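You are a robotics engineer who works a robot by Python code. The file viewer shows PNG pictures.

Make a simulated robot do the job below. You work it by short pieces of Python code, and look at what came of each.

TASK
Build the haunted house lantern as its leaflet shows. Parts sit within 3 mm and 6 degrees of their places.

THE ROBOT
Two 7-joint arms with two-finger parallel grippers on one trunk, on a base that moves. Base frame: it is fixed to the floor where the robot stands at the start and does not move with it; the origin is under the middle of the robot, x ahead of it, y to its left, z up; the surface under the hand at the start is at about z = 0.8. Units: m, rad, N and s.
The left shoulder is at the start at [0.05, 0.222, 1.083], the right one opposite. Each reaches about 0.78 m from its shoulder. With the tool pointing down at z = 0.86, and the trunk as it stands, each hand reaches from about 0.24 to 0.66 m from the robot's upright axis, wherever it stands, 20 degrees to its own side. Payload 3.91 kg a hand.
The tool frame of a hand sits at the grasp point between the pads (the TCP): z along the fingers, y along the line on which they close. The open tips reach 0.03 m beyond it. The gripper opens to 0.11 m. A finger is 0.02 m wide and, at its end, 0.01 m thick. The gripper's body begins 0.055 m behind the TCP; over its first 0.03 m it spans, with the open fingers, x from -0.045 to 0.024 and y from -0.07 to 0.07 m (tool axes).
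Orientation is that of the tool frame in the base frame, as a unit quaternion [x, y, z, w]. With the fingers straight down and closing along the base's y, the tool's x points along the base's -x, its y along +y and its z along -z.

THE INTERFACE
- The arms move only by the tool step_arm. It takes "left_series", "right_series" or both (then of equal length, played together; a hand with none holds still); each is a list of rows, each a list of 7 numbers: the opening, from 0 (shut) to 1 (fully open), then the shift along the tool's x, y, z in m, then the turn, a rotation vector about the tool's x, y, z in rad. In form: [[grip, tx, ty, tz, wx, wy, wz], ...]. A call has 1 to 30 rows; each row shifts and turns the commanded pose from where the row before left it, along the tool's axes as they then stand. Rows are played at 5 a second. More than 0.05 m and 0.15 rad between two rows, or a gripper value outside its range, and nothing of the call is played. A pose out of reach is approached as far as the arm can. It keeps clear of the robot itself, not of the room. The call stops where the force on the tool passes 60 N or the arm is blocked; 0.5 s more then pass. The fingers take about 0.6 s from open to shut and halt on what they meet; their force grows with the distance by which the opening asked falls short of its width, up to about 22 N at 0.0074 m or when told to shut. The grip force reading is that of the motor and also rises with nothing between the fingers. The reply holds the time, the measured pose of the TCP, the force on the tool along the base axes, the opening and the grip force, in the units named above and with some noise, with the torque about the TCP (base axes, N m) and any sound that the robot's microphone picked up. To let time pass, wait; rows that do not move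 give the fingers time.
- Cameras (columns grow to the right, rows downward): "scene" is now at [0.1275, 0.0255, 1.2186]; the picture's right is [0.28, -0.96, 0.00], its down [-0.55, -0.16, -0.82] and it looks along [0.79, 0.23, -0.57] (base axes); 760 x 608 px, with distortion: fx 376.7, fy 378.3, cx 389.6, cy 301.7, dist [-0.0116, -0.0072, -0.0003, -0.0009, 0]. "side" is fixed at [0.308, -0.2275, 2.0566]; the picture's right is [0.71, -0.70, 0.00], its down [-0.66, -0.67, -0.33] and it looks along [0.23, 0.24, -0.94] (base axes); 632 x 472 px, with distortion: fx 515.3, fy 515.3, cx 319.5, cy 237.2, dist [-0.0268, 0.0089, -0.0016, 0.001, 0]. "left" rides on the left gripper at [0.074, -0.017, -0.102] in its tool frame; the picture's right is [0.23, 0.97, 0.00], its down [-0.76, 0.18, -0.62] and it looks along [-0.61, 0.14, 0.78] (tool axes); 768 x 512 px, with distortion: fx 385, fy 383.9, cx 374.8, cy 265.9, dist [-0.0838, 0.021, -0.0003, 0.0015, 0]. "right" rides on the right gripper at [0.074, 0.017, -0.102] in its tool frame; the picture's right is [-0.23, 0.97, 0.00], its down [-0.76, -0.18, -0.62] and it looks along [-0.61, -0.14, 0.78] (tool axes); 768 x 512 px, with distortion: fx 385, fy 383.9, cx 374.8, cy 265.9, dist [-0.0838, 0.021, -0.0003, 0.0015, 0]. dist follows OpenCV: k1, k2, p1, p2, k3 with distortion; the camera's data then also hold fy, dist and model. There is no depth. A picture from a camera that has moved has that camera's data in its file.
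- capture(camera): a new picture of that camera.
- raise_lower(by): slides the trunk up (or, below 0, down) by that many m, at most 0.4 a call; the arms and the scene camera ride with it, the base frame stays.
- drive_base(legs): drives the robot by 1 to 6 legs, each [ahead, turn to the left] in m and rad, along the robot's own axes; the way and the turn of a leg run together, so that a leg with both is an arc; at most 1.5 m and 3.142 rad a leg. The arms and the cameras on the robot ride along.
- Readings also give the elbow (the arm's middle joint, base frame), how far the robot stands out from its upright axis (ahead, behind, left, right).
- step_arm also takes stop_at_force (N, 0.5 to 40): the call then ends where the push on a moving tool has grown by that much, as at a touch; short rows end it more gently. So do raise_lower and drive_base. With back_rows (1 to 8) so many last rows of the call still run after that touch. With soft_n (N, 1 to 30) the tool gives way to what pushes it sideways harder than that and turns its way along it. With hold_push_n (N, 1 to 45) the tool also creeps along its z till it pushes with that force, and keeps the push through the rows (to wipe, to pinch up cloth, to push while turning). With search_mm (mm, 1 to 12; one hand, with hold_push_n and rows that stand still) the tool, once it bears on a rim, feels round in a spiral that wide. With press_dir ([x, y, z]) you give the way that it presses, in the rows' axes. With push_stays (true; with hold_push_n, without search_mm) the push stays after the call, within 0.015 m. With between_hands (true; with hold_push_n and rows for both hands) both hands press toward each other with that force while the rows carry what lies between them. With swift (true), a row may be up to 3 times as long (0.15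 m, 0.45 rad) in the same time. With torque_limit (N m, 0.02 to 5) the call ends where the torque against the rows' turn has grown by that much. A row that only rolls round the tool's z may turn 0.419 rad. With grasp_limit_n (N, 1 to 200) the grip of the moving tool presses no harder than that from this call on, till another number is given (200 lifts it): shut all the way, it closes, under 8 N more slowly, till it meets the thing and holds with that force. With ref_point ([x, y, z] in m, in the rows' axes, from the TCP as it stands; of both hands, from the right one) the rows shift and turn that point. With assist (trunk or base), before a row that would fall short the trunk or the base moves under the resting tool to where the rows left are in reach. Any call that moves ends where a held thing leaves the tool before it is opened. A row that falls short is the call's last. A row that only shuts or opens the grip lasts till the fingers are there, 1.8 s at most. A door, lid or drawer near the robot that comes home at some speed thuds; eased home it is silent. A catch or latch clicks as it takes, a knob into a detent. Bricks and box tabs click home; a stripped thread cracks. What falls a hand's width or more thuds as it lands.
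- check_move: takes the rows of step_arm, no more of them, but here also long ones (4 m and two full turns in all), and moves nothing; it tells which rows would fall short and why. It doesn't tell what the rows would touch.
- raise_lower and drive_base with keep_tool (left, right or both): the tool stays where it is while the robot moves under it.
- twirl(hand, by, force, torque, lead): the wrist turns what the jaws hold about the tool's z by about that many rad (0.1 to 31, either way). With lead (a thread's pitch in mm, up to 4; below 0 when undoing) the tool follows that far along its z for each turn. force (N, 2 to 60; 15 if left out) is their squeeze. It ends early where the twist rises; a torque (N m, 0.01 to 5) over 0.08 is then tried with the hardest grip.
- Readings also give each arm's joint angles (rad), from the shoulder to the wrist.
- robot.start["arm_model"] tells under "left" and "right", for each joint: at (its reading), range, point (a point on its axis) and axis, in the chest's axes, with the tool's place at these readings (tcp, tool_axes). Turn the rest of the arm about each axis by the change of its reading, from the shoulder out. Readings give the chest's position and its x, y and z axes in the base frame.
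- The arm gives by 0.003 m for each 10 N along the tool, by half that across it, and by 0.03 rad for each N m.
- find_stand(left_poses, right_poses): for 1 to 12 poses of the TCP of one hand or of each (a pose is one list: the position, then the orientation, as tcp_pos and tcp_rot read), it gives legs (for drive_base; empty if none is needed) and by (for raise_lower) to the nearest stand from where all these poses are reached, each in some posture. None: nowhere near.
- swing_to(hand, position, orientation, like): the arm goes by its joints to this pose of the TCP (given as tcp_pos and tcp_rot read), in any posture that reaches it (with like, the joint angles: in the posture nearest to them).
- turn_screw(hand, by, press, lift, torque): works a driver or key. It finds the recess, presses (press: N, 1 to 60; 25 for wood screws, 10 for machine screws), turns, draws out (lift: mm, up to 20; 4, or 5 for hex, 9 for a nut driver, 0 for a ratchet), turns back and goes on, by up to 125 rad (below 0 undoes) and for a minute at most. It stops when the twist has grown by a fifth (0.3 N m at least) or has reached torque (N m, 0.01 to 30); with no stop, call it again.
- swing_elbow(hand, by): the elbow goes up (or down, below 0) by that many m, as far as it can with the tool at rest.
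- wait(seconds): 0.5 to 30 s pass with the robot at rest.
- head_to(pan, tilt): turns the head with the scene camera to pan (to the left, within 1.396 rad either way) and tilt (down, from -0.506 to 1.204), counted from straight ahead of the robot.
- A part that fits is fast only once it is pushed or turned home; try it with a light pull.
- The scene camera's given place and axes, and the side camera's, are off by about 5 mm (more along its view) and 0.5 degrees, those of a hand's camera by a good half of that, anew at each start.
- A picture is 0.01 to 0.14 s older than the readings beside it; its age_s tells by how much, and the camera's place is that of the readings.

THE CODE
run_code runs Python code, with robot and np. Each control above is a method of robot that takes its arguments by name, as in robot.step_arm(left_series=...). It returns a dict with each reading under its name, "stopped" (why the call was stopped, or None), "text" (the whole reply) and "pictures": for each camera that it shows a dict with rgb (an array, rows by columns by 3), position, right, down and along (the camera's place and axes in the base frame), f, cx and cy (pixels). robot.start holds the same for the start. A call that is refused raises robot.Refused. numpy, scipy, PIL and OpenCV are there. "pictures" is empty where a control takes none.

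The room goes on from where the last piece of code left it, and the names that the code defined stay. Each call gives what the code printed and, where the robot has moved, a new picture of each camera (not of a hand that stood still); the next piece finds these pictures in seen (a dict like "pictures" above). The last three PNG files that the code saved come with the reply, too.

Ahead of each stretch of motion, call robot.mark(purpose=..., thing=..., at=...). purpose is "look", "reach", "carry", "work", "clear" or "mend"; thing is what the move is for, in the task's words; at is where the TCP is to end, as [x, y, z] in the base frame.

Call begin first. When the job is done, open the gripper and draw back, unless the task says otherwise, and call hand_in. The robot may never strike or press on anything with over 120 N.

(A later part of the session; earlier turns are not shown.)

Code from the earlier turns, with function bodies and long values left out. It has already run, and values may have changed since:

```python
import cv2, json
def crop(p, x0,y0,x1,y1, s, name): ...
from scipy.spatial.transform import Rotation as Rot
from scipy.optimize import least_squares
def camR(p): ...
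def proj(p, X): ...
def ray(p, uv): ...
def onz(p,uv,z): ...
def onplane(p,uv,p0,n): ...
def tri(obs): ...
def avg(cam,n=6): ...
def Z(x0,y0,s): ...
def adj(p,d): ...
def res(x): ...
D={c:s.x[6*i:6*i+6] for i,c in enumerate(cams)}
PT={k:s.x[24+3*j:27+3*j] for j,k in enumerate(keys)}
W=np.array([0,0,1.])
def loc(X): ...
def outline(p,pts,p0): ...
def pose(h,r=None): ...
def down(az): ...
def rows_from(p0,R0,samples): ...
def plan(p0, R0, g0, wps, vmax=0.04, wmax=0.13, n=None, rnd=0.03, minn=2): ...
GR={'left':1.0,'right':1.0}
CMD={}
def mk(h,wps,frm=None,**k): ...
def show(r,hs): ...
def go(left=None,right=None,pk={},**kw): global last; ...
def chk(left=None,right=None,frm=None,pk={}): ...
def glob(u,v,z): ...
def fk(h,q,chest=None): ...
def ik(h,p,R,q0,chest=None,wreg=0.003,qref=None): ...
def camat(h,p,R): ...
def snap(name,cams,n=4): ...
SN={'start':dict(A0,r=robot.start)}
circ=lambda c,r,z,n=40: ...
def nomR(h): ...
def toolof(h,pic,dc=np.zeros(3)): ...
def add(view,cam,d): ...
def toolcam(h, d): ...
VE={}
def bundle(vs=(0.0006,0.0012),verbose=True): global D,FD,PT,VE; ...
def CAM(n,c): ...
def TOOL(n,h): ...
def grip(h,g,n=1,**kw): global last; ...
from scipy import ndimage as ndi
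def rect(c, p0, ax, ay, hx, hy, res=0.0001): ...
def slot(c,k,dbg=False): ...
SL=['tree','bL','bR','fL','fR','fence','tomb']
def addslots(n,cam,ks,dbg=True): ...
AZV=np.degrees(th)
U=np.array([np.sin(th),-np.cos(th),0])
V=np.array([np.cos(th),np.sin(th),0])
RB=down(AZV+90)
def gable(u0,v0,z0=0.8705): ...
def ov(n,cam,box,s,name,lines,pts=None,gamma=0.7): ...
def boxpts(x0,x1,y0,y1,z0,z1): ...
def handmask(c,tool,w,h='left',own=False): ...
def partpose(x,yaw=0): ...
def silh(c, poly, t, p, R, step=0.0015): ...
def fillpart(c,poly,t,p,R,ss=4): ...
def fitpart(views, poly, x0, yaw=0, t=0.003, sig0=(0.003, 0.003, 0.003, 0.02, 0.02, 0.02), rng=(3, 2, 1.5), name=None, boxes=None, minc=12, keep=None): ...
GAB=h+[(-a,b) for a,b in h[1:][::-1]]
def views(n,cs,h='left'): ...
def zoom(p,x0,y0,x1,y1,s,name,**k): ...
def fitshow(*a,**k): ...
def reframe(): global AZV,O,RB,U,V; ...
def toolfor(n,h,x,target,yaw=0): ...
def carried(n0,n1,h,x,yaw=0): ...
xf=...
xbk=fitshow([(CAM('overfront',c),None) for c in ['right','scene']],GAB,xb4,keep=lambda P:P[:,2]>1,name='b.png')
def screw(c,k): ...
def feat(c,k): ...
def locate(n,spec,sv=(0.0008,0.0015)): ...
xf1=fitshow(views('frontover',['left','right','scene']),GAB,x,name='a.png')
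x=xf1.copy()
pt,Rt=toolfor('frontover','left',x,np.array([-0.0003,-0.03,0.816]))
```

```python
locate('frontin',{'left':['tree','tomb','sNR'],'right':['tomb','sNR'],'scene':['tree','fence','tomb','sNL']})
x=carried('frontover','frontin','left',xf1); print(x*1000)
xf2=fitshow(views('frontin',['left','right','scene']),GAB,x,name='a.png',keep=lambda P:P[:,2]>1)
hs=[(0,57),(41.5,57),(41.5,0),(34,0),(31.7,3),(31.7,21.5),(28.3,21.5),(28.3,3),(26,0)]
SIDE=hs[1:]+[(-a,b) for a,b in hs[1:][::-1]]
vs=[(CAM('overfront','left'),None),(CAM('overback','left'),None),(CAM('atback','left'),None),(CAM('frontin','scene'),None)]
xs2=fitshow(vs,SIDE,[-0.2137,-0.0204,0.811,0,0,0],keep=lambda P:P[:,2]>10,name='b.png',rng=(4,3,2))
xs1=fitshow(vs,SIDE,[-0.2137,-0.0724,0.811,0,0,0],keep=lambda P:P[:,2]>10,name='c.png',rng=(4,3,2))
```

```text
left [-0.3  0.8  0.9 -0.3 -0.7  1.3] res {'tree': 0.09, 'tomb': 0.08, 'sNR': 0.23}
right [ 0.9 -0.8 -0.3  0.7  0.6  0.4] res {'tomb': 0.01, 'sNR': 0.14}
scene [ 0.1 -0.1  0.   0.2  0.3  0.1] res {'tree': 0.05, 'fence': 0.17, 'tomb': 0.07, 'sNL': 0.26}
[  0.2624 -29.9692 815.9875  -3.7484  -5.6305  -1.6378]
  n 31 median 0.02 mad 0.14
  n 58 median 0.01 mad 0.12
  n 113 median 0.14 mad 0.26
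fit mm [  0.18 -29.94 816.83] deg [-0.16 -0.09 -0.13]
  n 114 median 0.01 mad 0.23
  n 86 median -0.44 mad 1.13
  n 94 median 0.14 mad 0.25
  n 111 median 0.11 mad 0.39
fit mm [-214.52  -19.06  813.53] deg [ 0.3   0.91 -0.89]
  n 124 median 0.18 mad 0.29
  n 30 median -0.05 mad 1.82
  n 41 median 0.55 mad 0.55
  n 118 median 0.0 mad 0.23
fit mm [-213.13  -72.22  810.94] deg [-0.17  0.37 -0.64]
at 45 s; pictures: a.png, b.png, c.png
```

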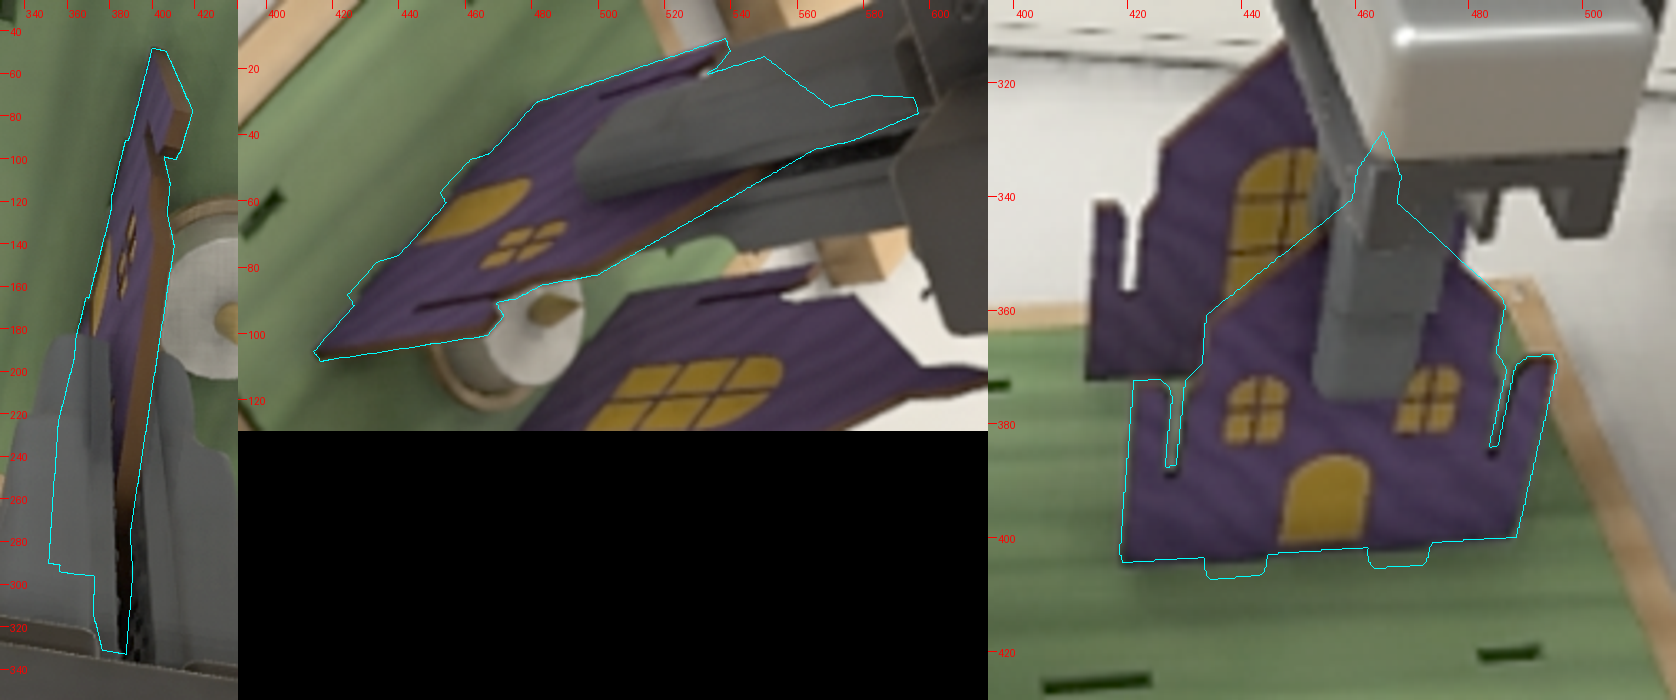

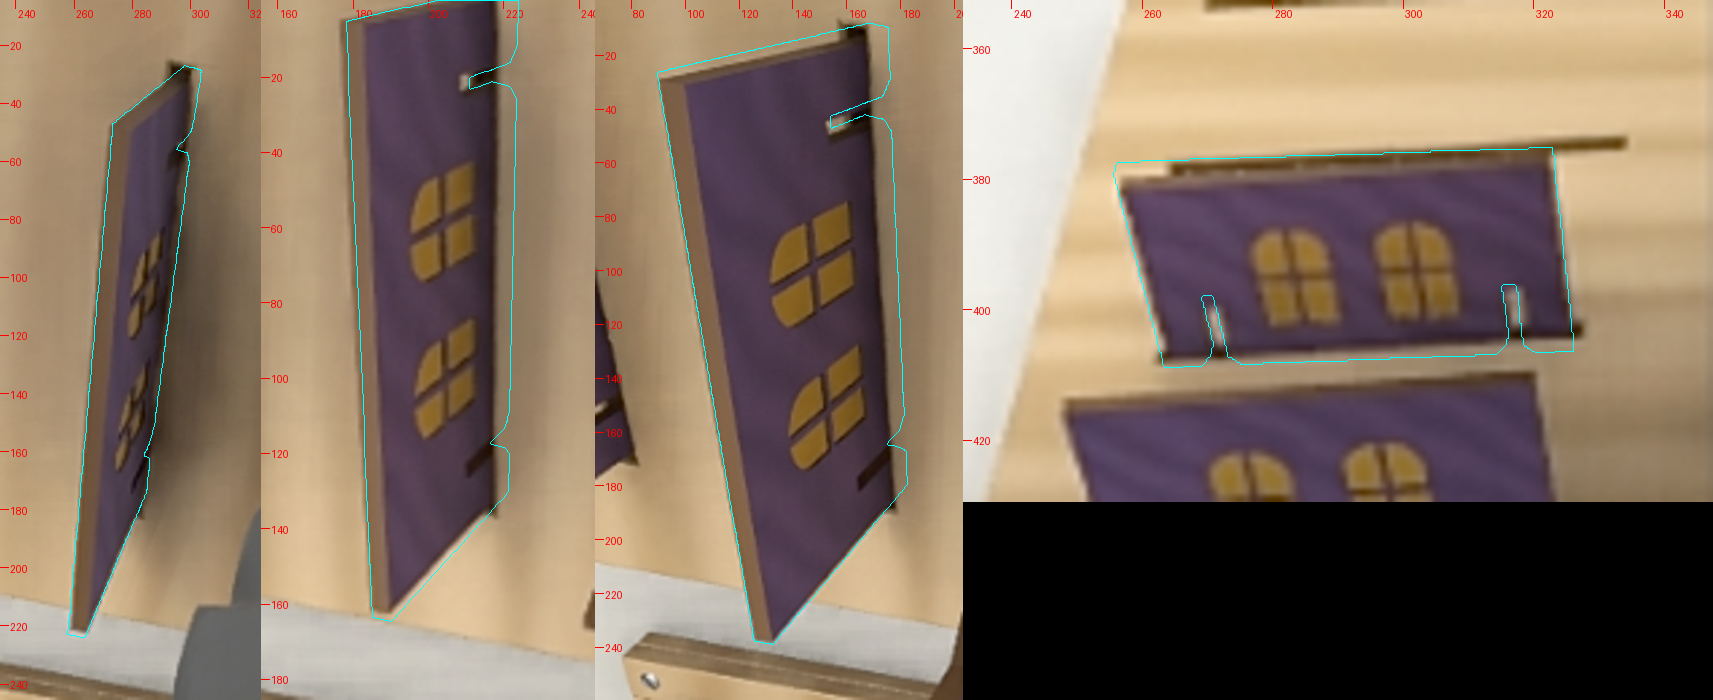

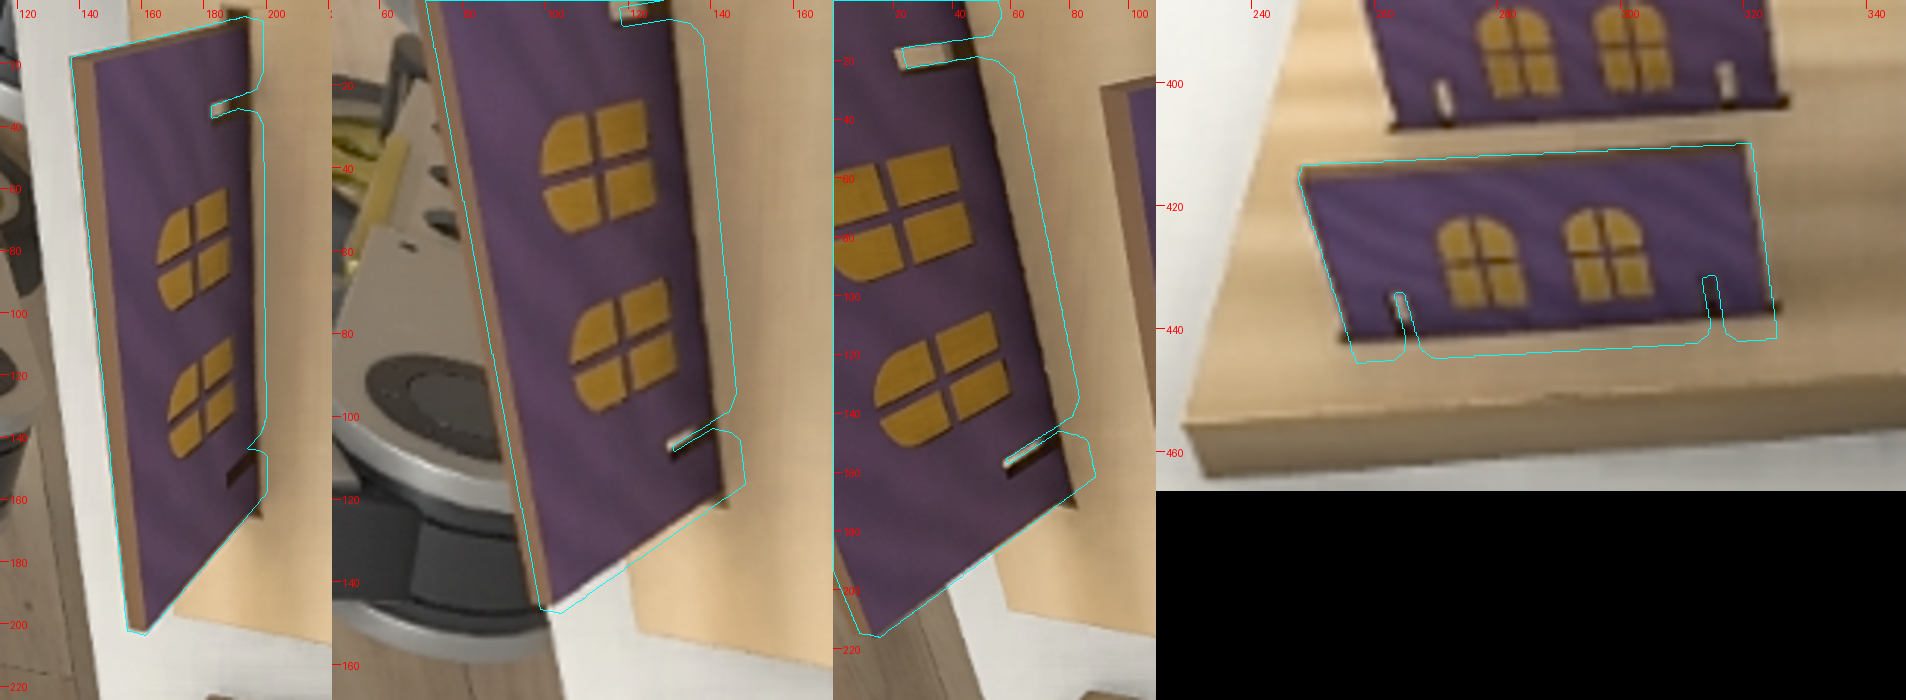

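```python
p,R=TOOL('frontin','left')
robot.mark(purpose='work',thing='front wall',at=p.tolist())
last=robot.step_arm(left_series=[[0,0,0,0.0012,0,0,0]]*2+[[0,0,0,0,0,0,0]]*2); show(last,['left'])
robot.mark(purpose='clear',thing='front wall',at=(p+W*0.075).tolist())
last=robot.step_arm(left_series=[[0,0,0,-0.004,0,0,0],[0.2,0,0,0,0,0,0]]); GR['left']=0.2; show(last,['left'])
CMD['left']=(p-W*0.002,R)
robot.mark(purpose='reach',thing='left side wall',at=glob(-0.2137,-0.0204,0.882).tolist())
go(left=[(p+W*0.08,R,0.25),(glob(-0.14,-0.023,0.985),RB,0.25),(glob(-0.2137,-0.0204,0.95),RB,0.25),(glob(-0.2137,-0.0204,0.905),RB,0.22)],pk=dict(vmax=0.035,rnd=0.025))
S=snap('overs2',['left','right','scene'],4)
p,R=TOOL('overs2','left'); print(loc(p)*1000,R.as_matrix())
hs=[(41,63.5),(41,0),(34,0),(31.7,3),(31.7,29),(28.3,29),(28.3,3),(26,0)]
SIDE=hs+[(-a,b) for a,b in hs[::-1]]
xs2=fitshow(views('overs2',['left']),SIDE,[-0.2137,-0.0204,0.8043,0,0,0],sig0=(0.002,0.002,0.0007,0.01,0.003,0.01),keep=lambda P:P[:,2]>17,name='a.png',rng=(5,3,2))
locate('overs2',{'right':['tomb','sNR'],'scene':['tree','fence','tomb','sNL']})
xfr=fitshow([(CAM('overs2',c),None) for c in ['right','scene']],GAB,xf2,keep=lambda P:P[:,2]>1,name='b.png')
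xbk=fitshow([(CAM('overs2',c),None) for c in ['right']],GAB,xbk,keep=lambda P:P[:,2]>1,sig0=(0.0005,0.0005,0.0005,0.01,0.003,0.003))
```

```text
left pos [0.4817 0.0322 0.909 ] loc [  1.7 -29.4 909. ] az 111.44 z [-0.0028 -0.0005 -1.    ] w 0.0028 gf 22.3 F [-1.8, 2.2, 11.0] [-1.59, 2.03, 11.18] T [-0.12, 0.04, 0.0] q [1.548, 0.276, -1.515, 1.408, 1.545, -1.62, -0.065]
t 45.5 stopped None chest [0.0, 0.0003, 1.0908] ["left joints allow a turn about the tool's z of: [2.793, -2.967]"]
left pos [0.4821 0.0325 0.9065] loc [  1.5 -28.9 906.5] az 111.51 z [-0.0049  0.0106 -0.9999] w 0.0214 gf 0.0 F [0.4, -0.2, 0.3]  T [0.05, -0.01, -0.03] q [1.548, 0.272, -1.518, 1.407, 1.543, -1.623, -0.063]
t 46.2 stopped None chest [-0.0009, 0.0005, 1.09] ["left joints allow a turn about the tool's z of: [2.793, -2.967]"]
left pos [0.4117 0.2375 0.9056] loc [-215.   -20.   905.6] az 110.94 z [-0.0033  0.0023 -1.    ] w 0.0249 gf 0.2 F [0.9, -0.8, -0.8]  T [0.02, 0.02, 0.04] q [1.482, 0.988, -1.431, 1.948, 1.55, -1.651, -0.25]
t 49.2 stopped None chest [-0.0006, -0.0007, 1.0859] ["left joints allow a turn about the tool's z of: [2.618, -3.142]"]
left cam in tool [ 0.074  -0.0178 -0.1011] [-0.6075  0.1421  0.7815] fk-reading [-0.0005 -0.0013 -0.0006]
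right cam in tool [ 0.0736  0.0163 -0.1003] [-0.6059 -0.1435  0.7825] fk-reading [-0.0012 -0.0002 -0.0005]
[[-214.931   -20.6552  904.7862]] [[-0.3579  0.9338 -0.0025]
 [ 0.9338  0.3579  0.0017]
 [ 0.0025 -0.0017 -1.    ]]
  n 114 median 0.0 mad 0.02
fit mm [-214.14  -21.12  804.35] deg [-0.03  0.04 -0.11]
right [ 0.8 -0.8 -0.4  0.9  0.7  0.4] res {'tomb': 0.07, 'sNR': 0.08}
scene [ 0.  -0.1  0.3  0.2  0.2  0.4] res {'tree': 0.09, 'fence': 0.09, 'tomb': 0.12, 'sNL': 0.33}
  n 166 median 0.1 mad 0.14
  n 136 median 0.21 mad 0.26
fit mm [ -0.15 -29.79 815.89] deg [ 0.12 -0.08 -0.15]
  n 178 median 0.01 mad 0.12
fit mm [ -0.65  30.03 815.57] deg [ 0.07 -0.1  -0.33]
at 49 s; pictures: scene, left, side, a.png, b.png
```

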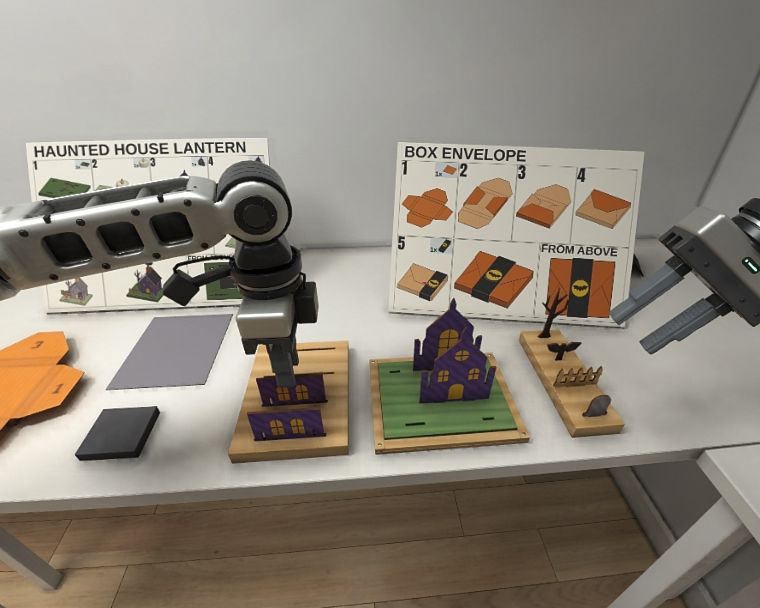

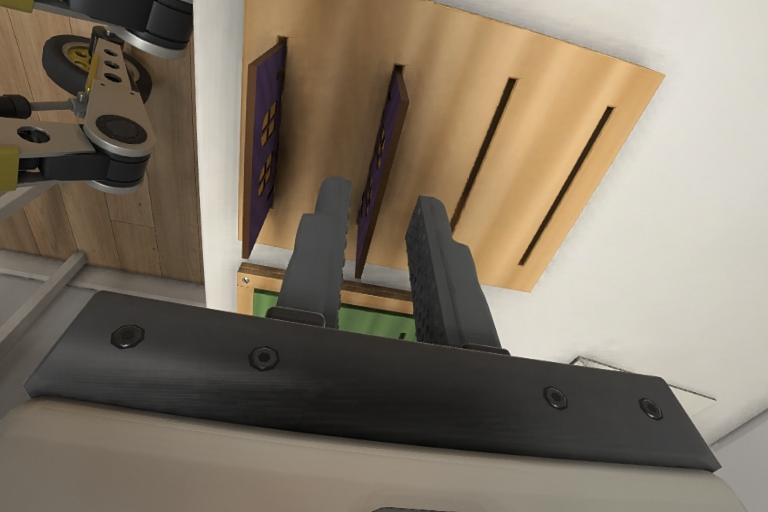

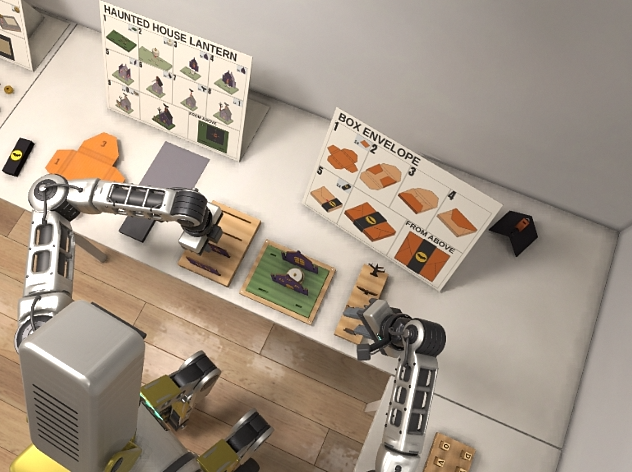

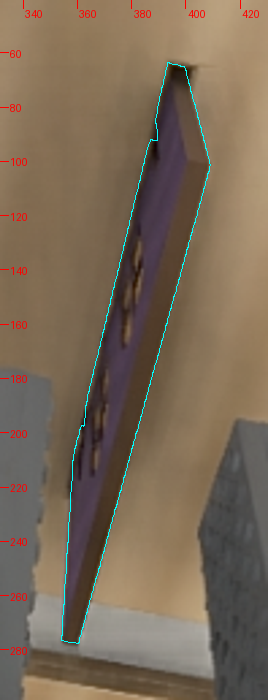

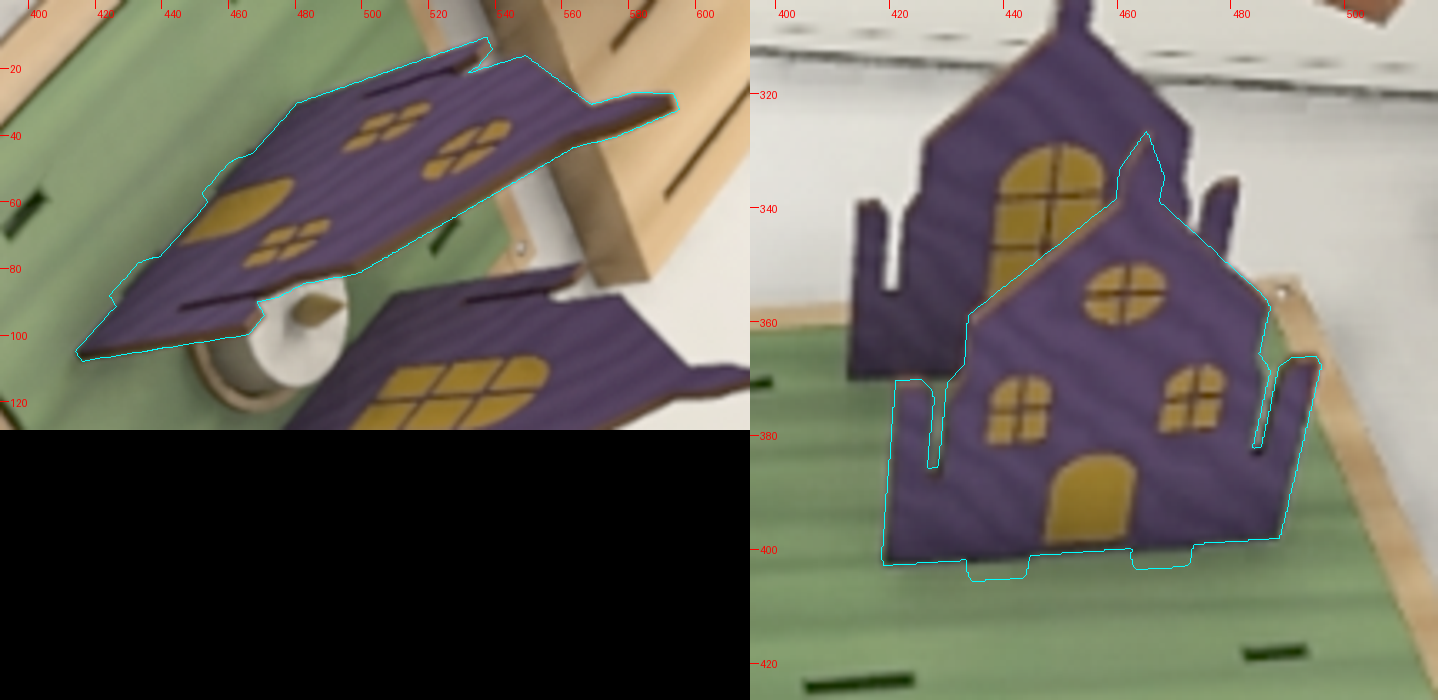

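```python
RF=down(AZV+180)
p,R=TOOL('overs2','left'); CMD['left']=(p,R)
t=glob(xs2[0],xs2[1],0.882)
go(left=[(t,RB,0.12)],pk=dict(vmax=0.012))
grip('left',0.0)
S=snap('grips2',['left'],3)
p,R=TOOL('grips2','left'); print(loc(p)*1000); CMD['left']=(p,R)
xs2g=fitshow(views('grips2',['left']),SIDE,xs2,sig0=(0.002,0.002,0.0007,0.01,0.003,0.01),keep=lambda P:P[:,2]>17,rng=(5,3,2))
F=np.array(last['left_ft_force'])
if last['left_gripper_width']<0.005 and np.linalg.norm(F)<5:
    robot.mark(purpose='carry',thing='left side wall',at=glob(-0.038,0,0.894).tolist())
    go(left=[(p+W*0.035,R,0),(glob(-0.11,-0.003,0.968),RF,0),(glob(-0.044,0,0.966),RF,0)],pk=dict(vmax=0.022,rnd=0.015,wmax=0.125))
    S=snap('s2over',['left','right','scene'],4)
    p,R=TOOL('s2over','left'); print(loc(p)*1000,R.as_matrix())
```

```text
left pos [0.4118 0.2369 0.8821] loc [-214.4  -20.1  882.1] az 111.44 z [ 0.0011  0.0017 -1.    ] w 0.0136 gf 0.1 F [-1.0, -0.4, 0.5]  T [0.0, -0.01, 0.0] q [1.436, 0.986, -1.452, 1.948, 1.503, -1.607, -0.241]
t 50.8 stopped None chest [-0.0006, -0.0007, 1.0859] ["left joints allow a turn about the tool's z of: [2.618, -3.142]"]
left pos [0.4116 0.2368 0.8821] loc [-214.4  -20.3  882.1] az 111.44 z [-0.0005  0.0028 -1.    ] w 0.0022 gf 21.5 F [-1.6, 0.0, -0.7] [-0.43, -0.11, -0.18] T [0.0, 0.02, -0.04] q [1.436, 0.986, -1.452, 1.948, 1.503, -1.607, -0.241]
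t 51.1 stopped None chest [-0.0007, -0.0007, 1.0859] ["left joints allow a turn about the tool's z of: [2.618, -3.142]"]
left cam in tool [ 0.0733 -0.0175 -0.1032] [-0.6081  0.1415  0.7812] fk-reading [-0.0006 -0.0013  0.    ]
[[-213.5237  -20.7737  883.4075]]
  n 44 median -0.0 mad 0.03
fit mm [-213.39  -20.58  804.39] deg [-0.29  0.04 -0.13]
left pos [0.4933 0.0856 0.9655] loc [-43.9   0.8 965.5] az -158.44 z [-0.0027  0.0036 -1.    ] w 0.0022 gf 21.7 F [-0.4, -0.3, -0.2]  T [0.04, 0.02, 0.02] q [1.639, 0.394, -1.436, 1.422, 1.609, -1.742, 1.41]
t 55.3 stopped None chest [0.0001, -0.0012, 1.0853] ["left joints allow a turn about the tool's z of: [4.363, -1.571]"]
left cam in tool [ 0.0727 -0.0181 -0.1016] [-0.6067  0.1382  0.7829] fk-reading [ 0.0003 -0.0021  0.0008]
right cam in tool [ 0.0738  0.0164 -0.1002] [-0.6075 -0.1442  0.7811] fk-reading [-0.0001 -0.0002  0.0011]
[[-42.4023   2.0731 964.9866]] [[-0.9305 -0.3662 -0.0024]
 [-0.3662  0.9305  0.0008]
 [ 0.0019  0.0016 -1.    ]]
at 55 s; pictures: scene, left, side
```

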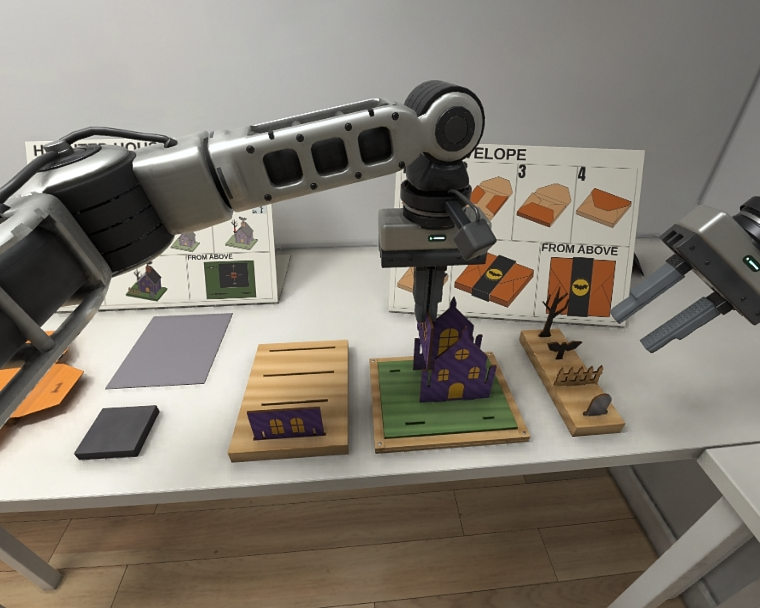

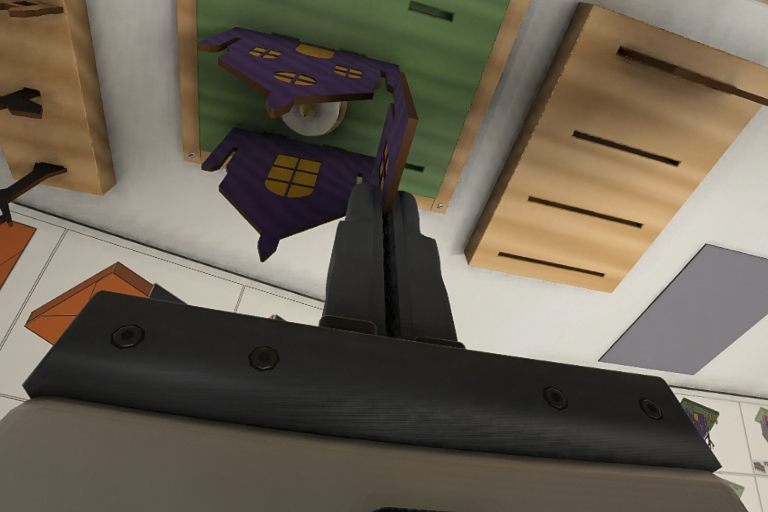

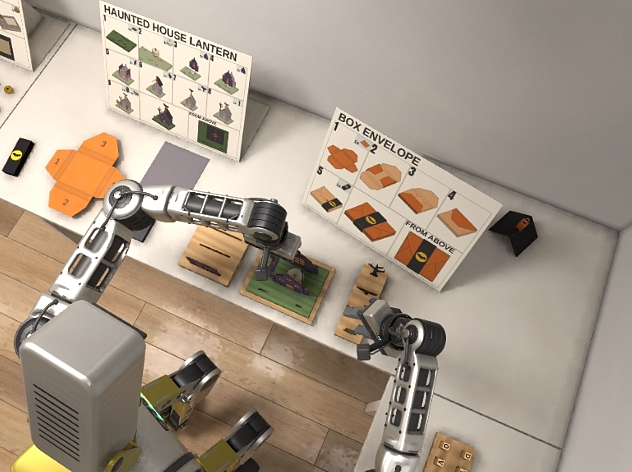

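```python
def carried(n0,n1,h,x,yaw=0,yaw1=None):
    yaw1=yaw if yaw1 is None else yaw1
    p0,R0=TOOL(n0,h); p1,R1=TOOL(n1,h); a,A=partpose(x,yaw); M=R1*R0.inv(); b=p1+M.apply(a-p0); B=M*A
    return np.r_[loc(b)[0],(Rot.from_matrix(np.c_[U,V,W]).inv()*B*Rot.from_euler('z',-yaw1,degrees=True)).as_rotvec()]
locate('s2over',{'left':['fence','sFL','sFR'],'right':['tomb','sNR'],'scene':['tree','fence','tomb','sNL']})
def occl(vs,parts):
    out=[]
    for c,m in vs:
        m=np.zeros(c['rgb'].shape[:2],np.uint8) if m is None else m.copy()
        for poly,x,yaw in parts:
            f=fillpart(c,poly,0.003,*partpose(x,yaw),ss=1); m|=cv2.dilate(f,np.ones((3,3),np.uint8))
        out.append((c,m))
    return out
x=carried('grips2','s2over','left',xs2g,0,90); print(x*1000)
vs=views('s2over',['left','right','scene'])
xl1=fitshow(vs[:1]+occl(vs[1:],[(GAB,xfr,0)]),SIDE,x,yaw=90,name='a.png',sig0=(0.002,0.002,0.002,0.005,0.01,0.01))
vl=occl(vs[:1],[(SIDE,xl1,90)])
a=fitshow(vl,GAB,xfr,keep=lambda P:P[:,2]>1,sig0=(0.002,0.002,0.0003,0.003,0.002,0.003))
b=fitshow(vl,GAB,xbk,keep=lambda P:P[:,2]>1,sig0=(0.002,0.002,0.0003,0.003,0.002,0.003))
zoom(CAM('s2over','right'),470,0,680,130,7,'b.png',gamma=0.6)
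zoom(CAM('s2over','left'),330,40,440,210,7,'c.png',gamma=0.6)
```

```text
left [ 0.3 -1.  -0.5  0.6  0.6  0.1] res {'fence': 0.06, 'sFL': 0.29, 'sFR': 0.17}
right [ 0.8 -0.8 -0.3  0.8  0.6  0.4] res {'tomb': 0.02, 'sNR': 0.13}
scene [ 0.2 -0.1  0.2  0.3  0.2  0.1] res {'tree': 0.06, 'fence': 0.36, 'tomb': 0.11, 'sNL': 0.14}
[-42.6409   0.9517 885.6408  -1.5359  -5.2726   0.4497]
  n 83 median 0.0 mad 0.14
  n 64 median -0.01 mad 0.11
  n 45 median -0.01 mad 0.52
fit mm [-42.85  -0.04 885.26] deg [-0.51 -0.46  1.08]
  n 124 median 0.01 mad 0.12
fit mm [  0.16 -29.65 815.96] deg [-0.14  0.01  0.39]
  n 115 median -0.0 mad 0.11
fit mm [ -0.34  30.67 815.46] deg [-0.13  0.01  0.14]
at 55 s; pictures: a.png, b.png, c.png
```

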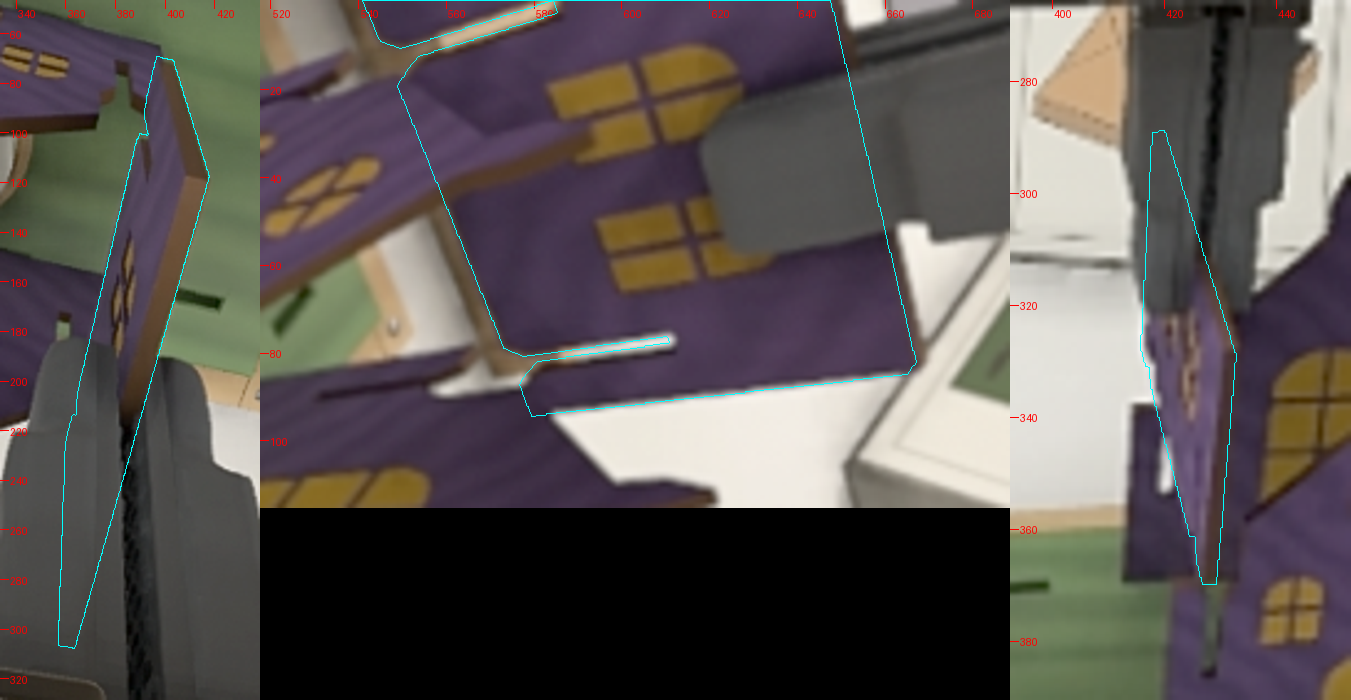

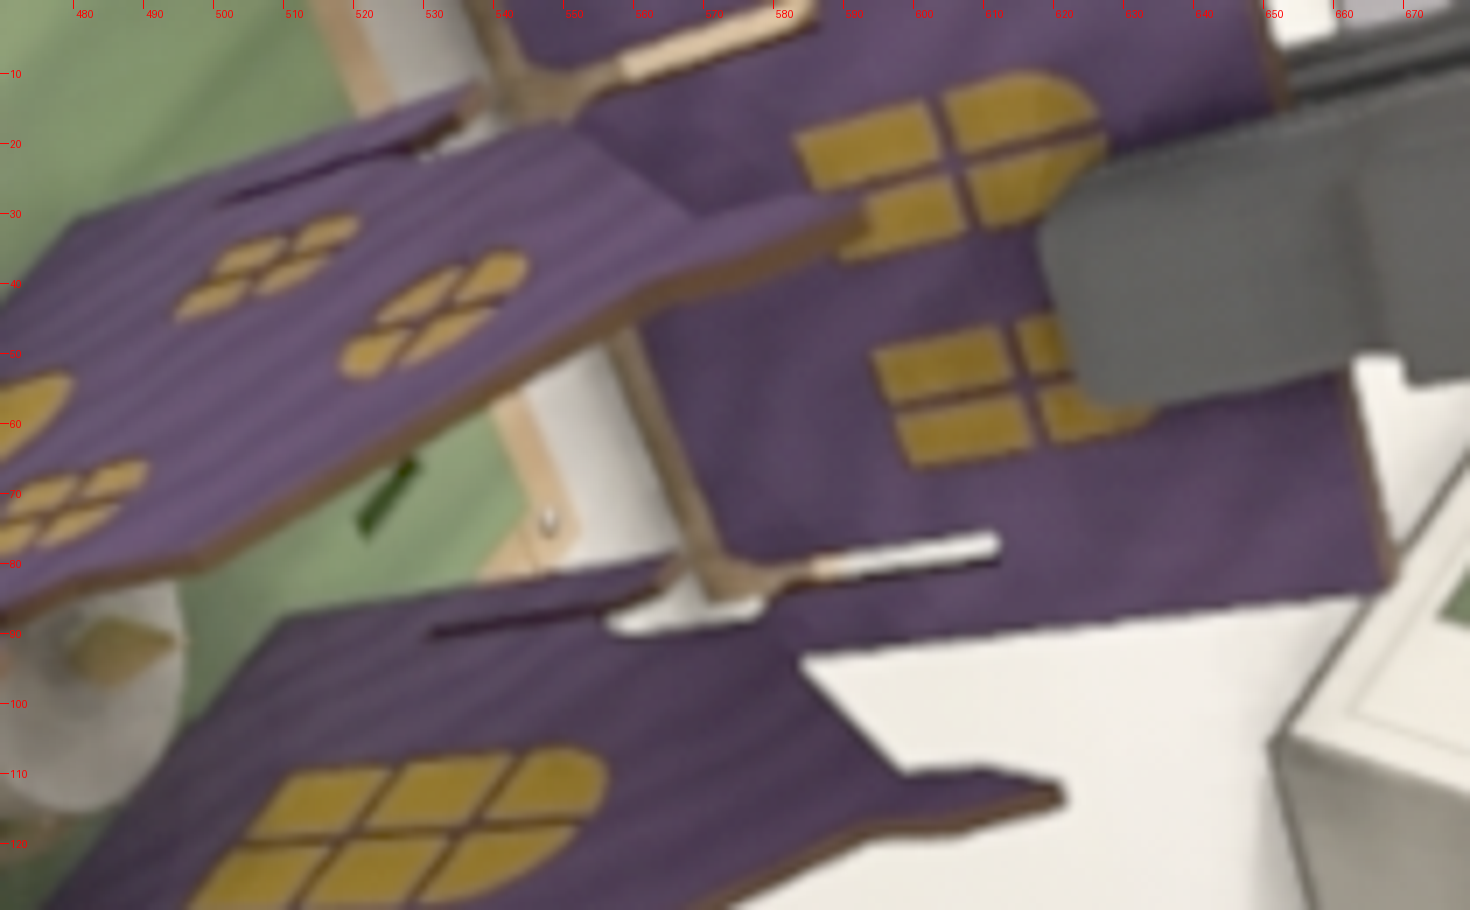

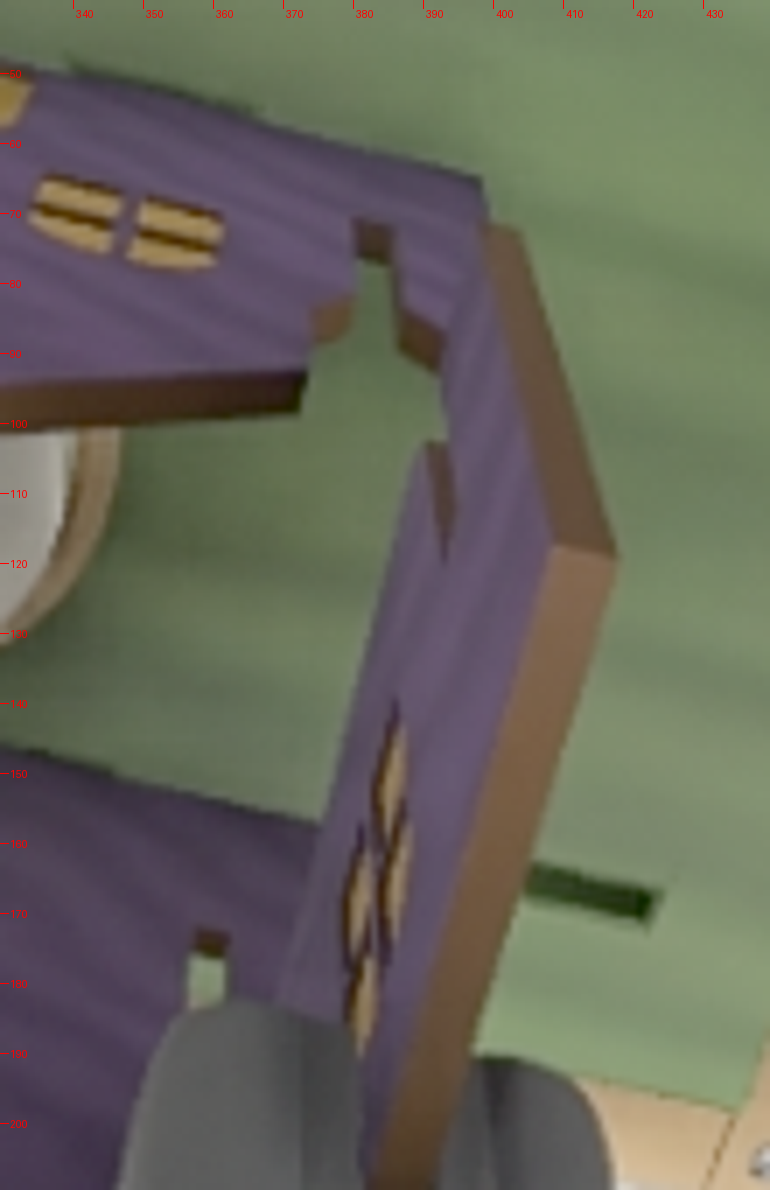

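```python
x=xl1.copy(); x[3:]=np.radians([-0.3,-0.4,0.4]); 
pt,Rt=toolfor('s2over','left',x,np.array([-0.0382,0.0002,0.8158]),yaw=90)
CMD['left']=TOOL('s2over','left')
go(left=[(pt+W*0.066,Rt,0),(pt+W*0.0585,Rt,0)],pk=dict(vmax=0.004,rnd=0.002),stop_at_force=4)
S=snap('s2mouth',['left','right','scene'],4)
locate('s2mouth',{'left':['fence','sFL','sFR'],'right':['tomb','sNR'],'scene':['tree','fence','tomb','sNL']})
x=carried('s2over','s2mouth','left',x,90); print(x*1000)
vs=views('s2mouth',['left','right','scene'])
xl2=fitshow(vs[:1]+occl(vs[1:2],[(GAB,xfr,0)]),SIDE,x,yaw=90,name='a.png',sig0=(0.002,0.002,0.002,0.005,0.005,0.005))
zoom(CAM('s2mouth','left'),330,40,440,210,7,'c.png',gamma=0.6)
zoom(CAM('s2mouth','scene'),400,300,470,410,10,'b.png',gamma=0.6)
```

```text
left pos [0.4955 0.0797 0.9556] loc [-37.6   0.7 955.6] az -159.13 z [ 0.0059  0.0011 -1.    ] w 0.0022 gf 22.0 F [-0.9, 0.0, 0.1]  T [0.01, 0.0, 0.0] q [1.621, 0.384, -1.443, 1.421, 1.588, -1.721, 1.407]
t 56.5 stopped None chest [0.0001, -0.0012, 1.0853] ["left joints allow a turn about the tool's z of: [4.363, -1.571]"]
left cam in tool [ 0.0731 -0.0164 -0.1016] [-0.6084  0.1438  0.7805] fk-reading [-0.0002 -0.0008  0.0005]
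right cam in tool [ 0.0736  0.0163 -0.1003] [-0.6058 -0.1435  0.7826] fk-reading [-0.0001 -0.0002  0.001 ]
left [-0.8 -1.5 -0.5  0.7 -0.1 -0.5] res {'fence': 0.09, 'sFL': 0.3, 'sFR': 0.09}
right [ 0.8 -0.8 -0.3  0.8  0.6  0.4] res {'tomb': 0.03, 'sNR': 0.13}
scene [ 0.2 -0.1  0.1  0.2  0.2  0.1] res {'tree': 0.09, 'fence': 0.37, 'tomb': 0.1, 'sNL': 0.13}
[-37.598    0.3438 875.3574   4.6316  -8.31    -2.5063]
  n 74 median 0.11 mad 0.23
  n 50 median -0.01 mad 0.02
fit mm [-37.62   0.33 875.51] deg [-0.02 -0.44  0.43]
at 56 s; pictures: scene, left, side, a.png, c.png, b.png
```

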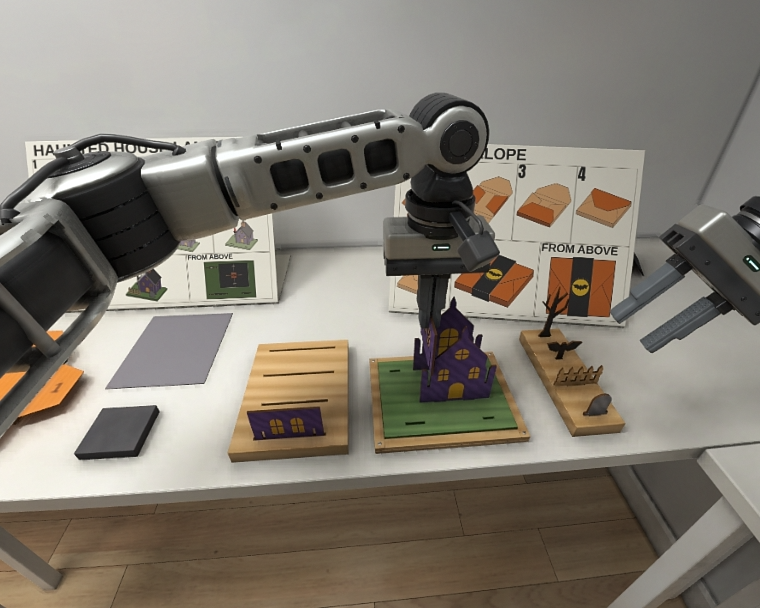

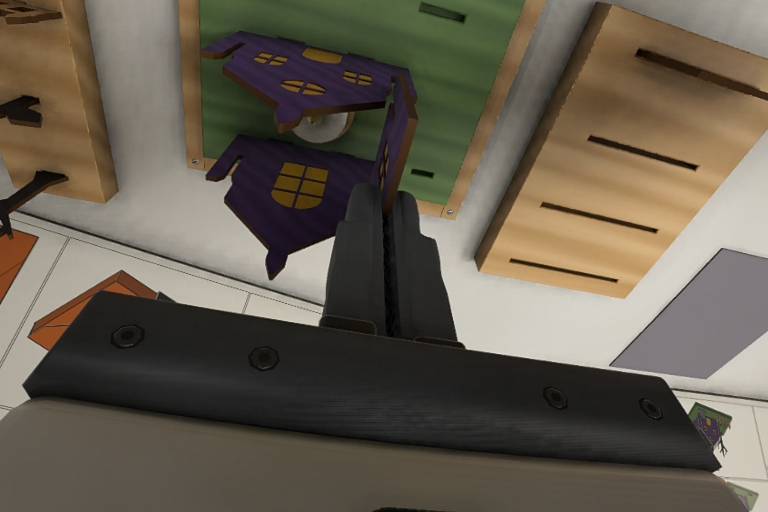

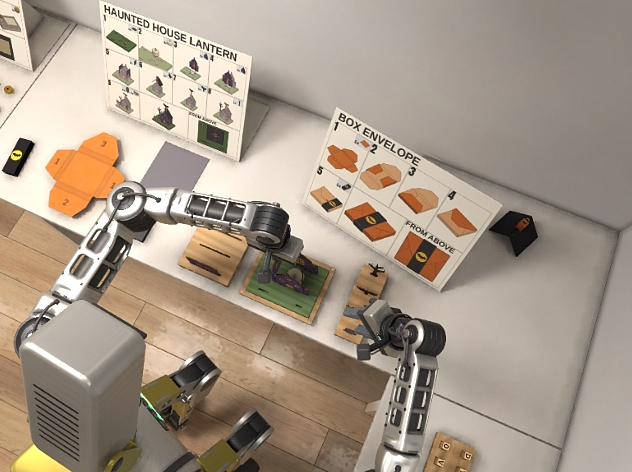

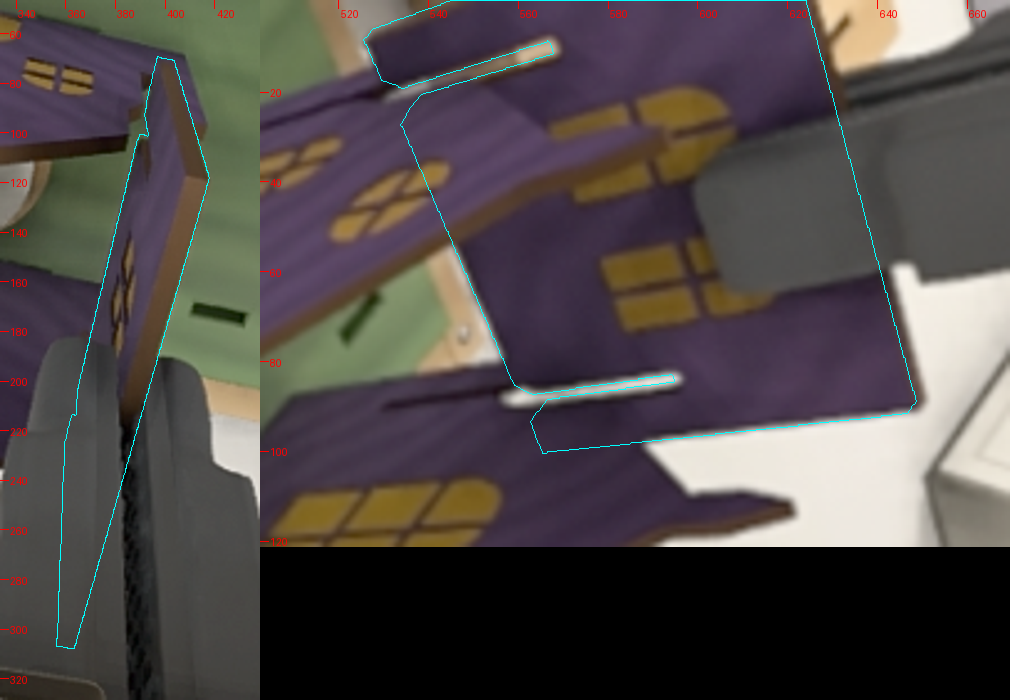

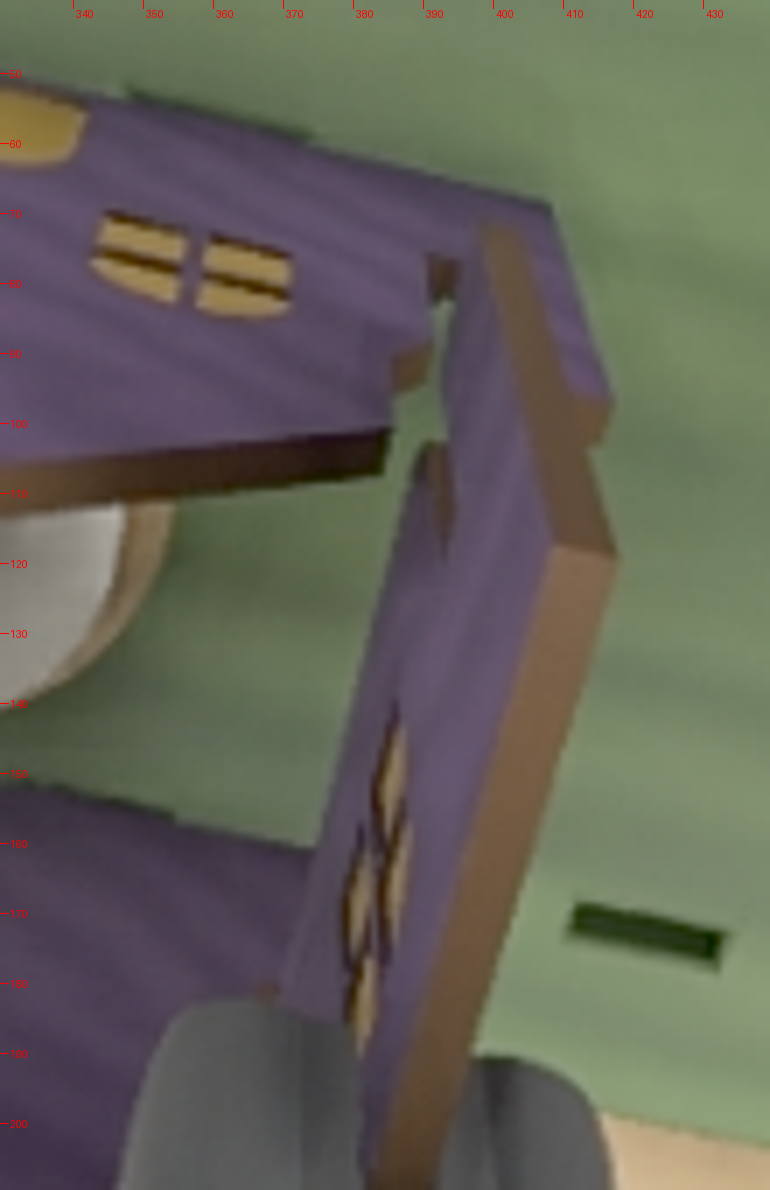

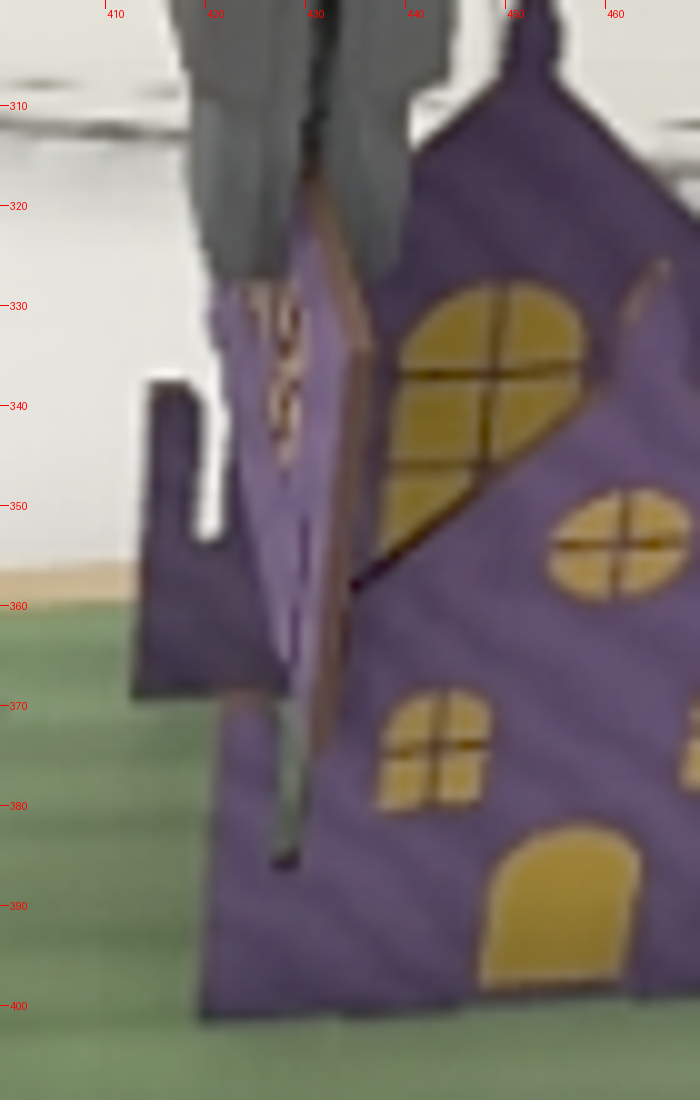

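```python
p,R=TOOL('s2mouth','left'); CMD['left']=(p,R)
t=p-U*0.0003
go(left=[(t-W*0.003,R,0),(t-W*0.0635,R,0)],pk=dict(vmax=0.004,rnd=0.0),stop_at_force=9)
S=snap('s2in',['left','right','scene'],4)
print(loc(TOOL('s2in','left')[0])*1000)
zoom(CAM('s2in','right'),400,0,680,180,5,'b.png',gamma=0.6)
zoom(CAM('s2in','scene'),390,290,510,420,8,'a.png',gamma=0.6)
```

```text
left pos [0.4951 0.081  0.8954] loc [-38.9   0.8 895.4] az -159.13 z [-0.0011  0.0059 -1.    ] w 0.0022 gf 21.9 F [0.8, 0.6, 4.5]  T [-0.02, 0.17, -0.05] q [1.534, 0.393, -1.513, 1.433, 1.529, -1.618, 1.405]
t 60.4 stopped None chest [-0.0002, -0.0002, 1.0821] ["left joints allow a turn about the tool's z of: [4.363, -1.571]"]
left cam in tool [ 0.0729 -0.0179 -0.1014] [-0.6078  0.1426  0.7812] fk-reading [ 0.0001  0.0003 -0.0022]
right cam in tool [ 0.0736  0.0163 -0.1003] [-0.6061 -0.1433  0.7824] fk-reading [-0.0008  0.0007 -0.0014]
[[-38.1615   2.0438 894.8809]]
at 60 s; pictures: scene, left, side, b.png, a.png
```

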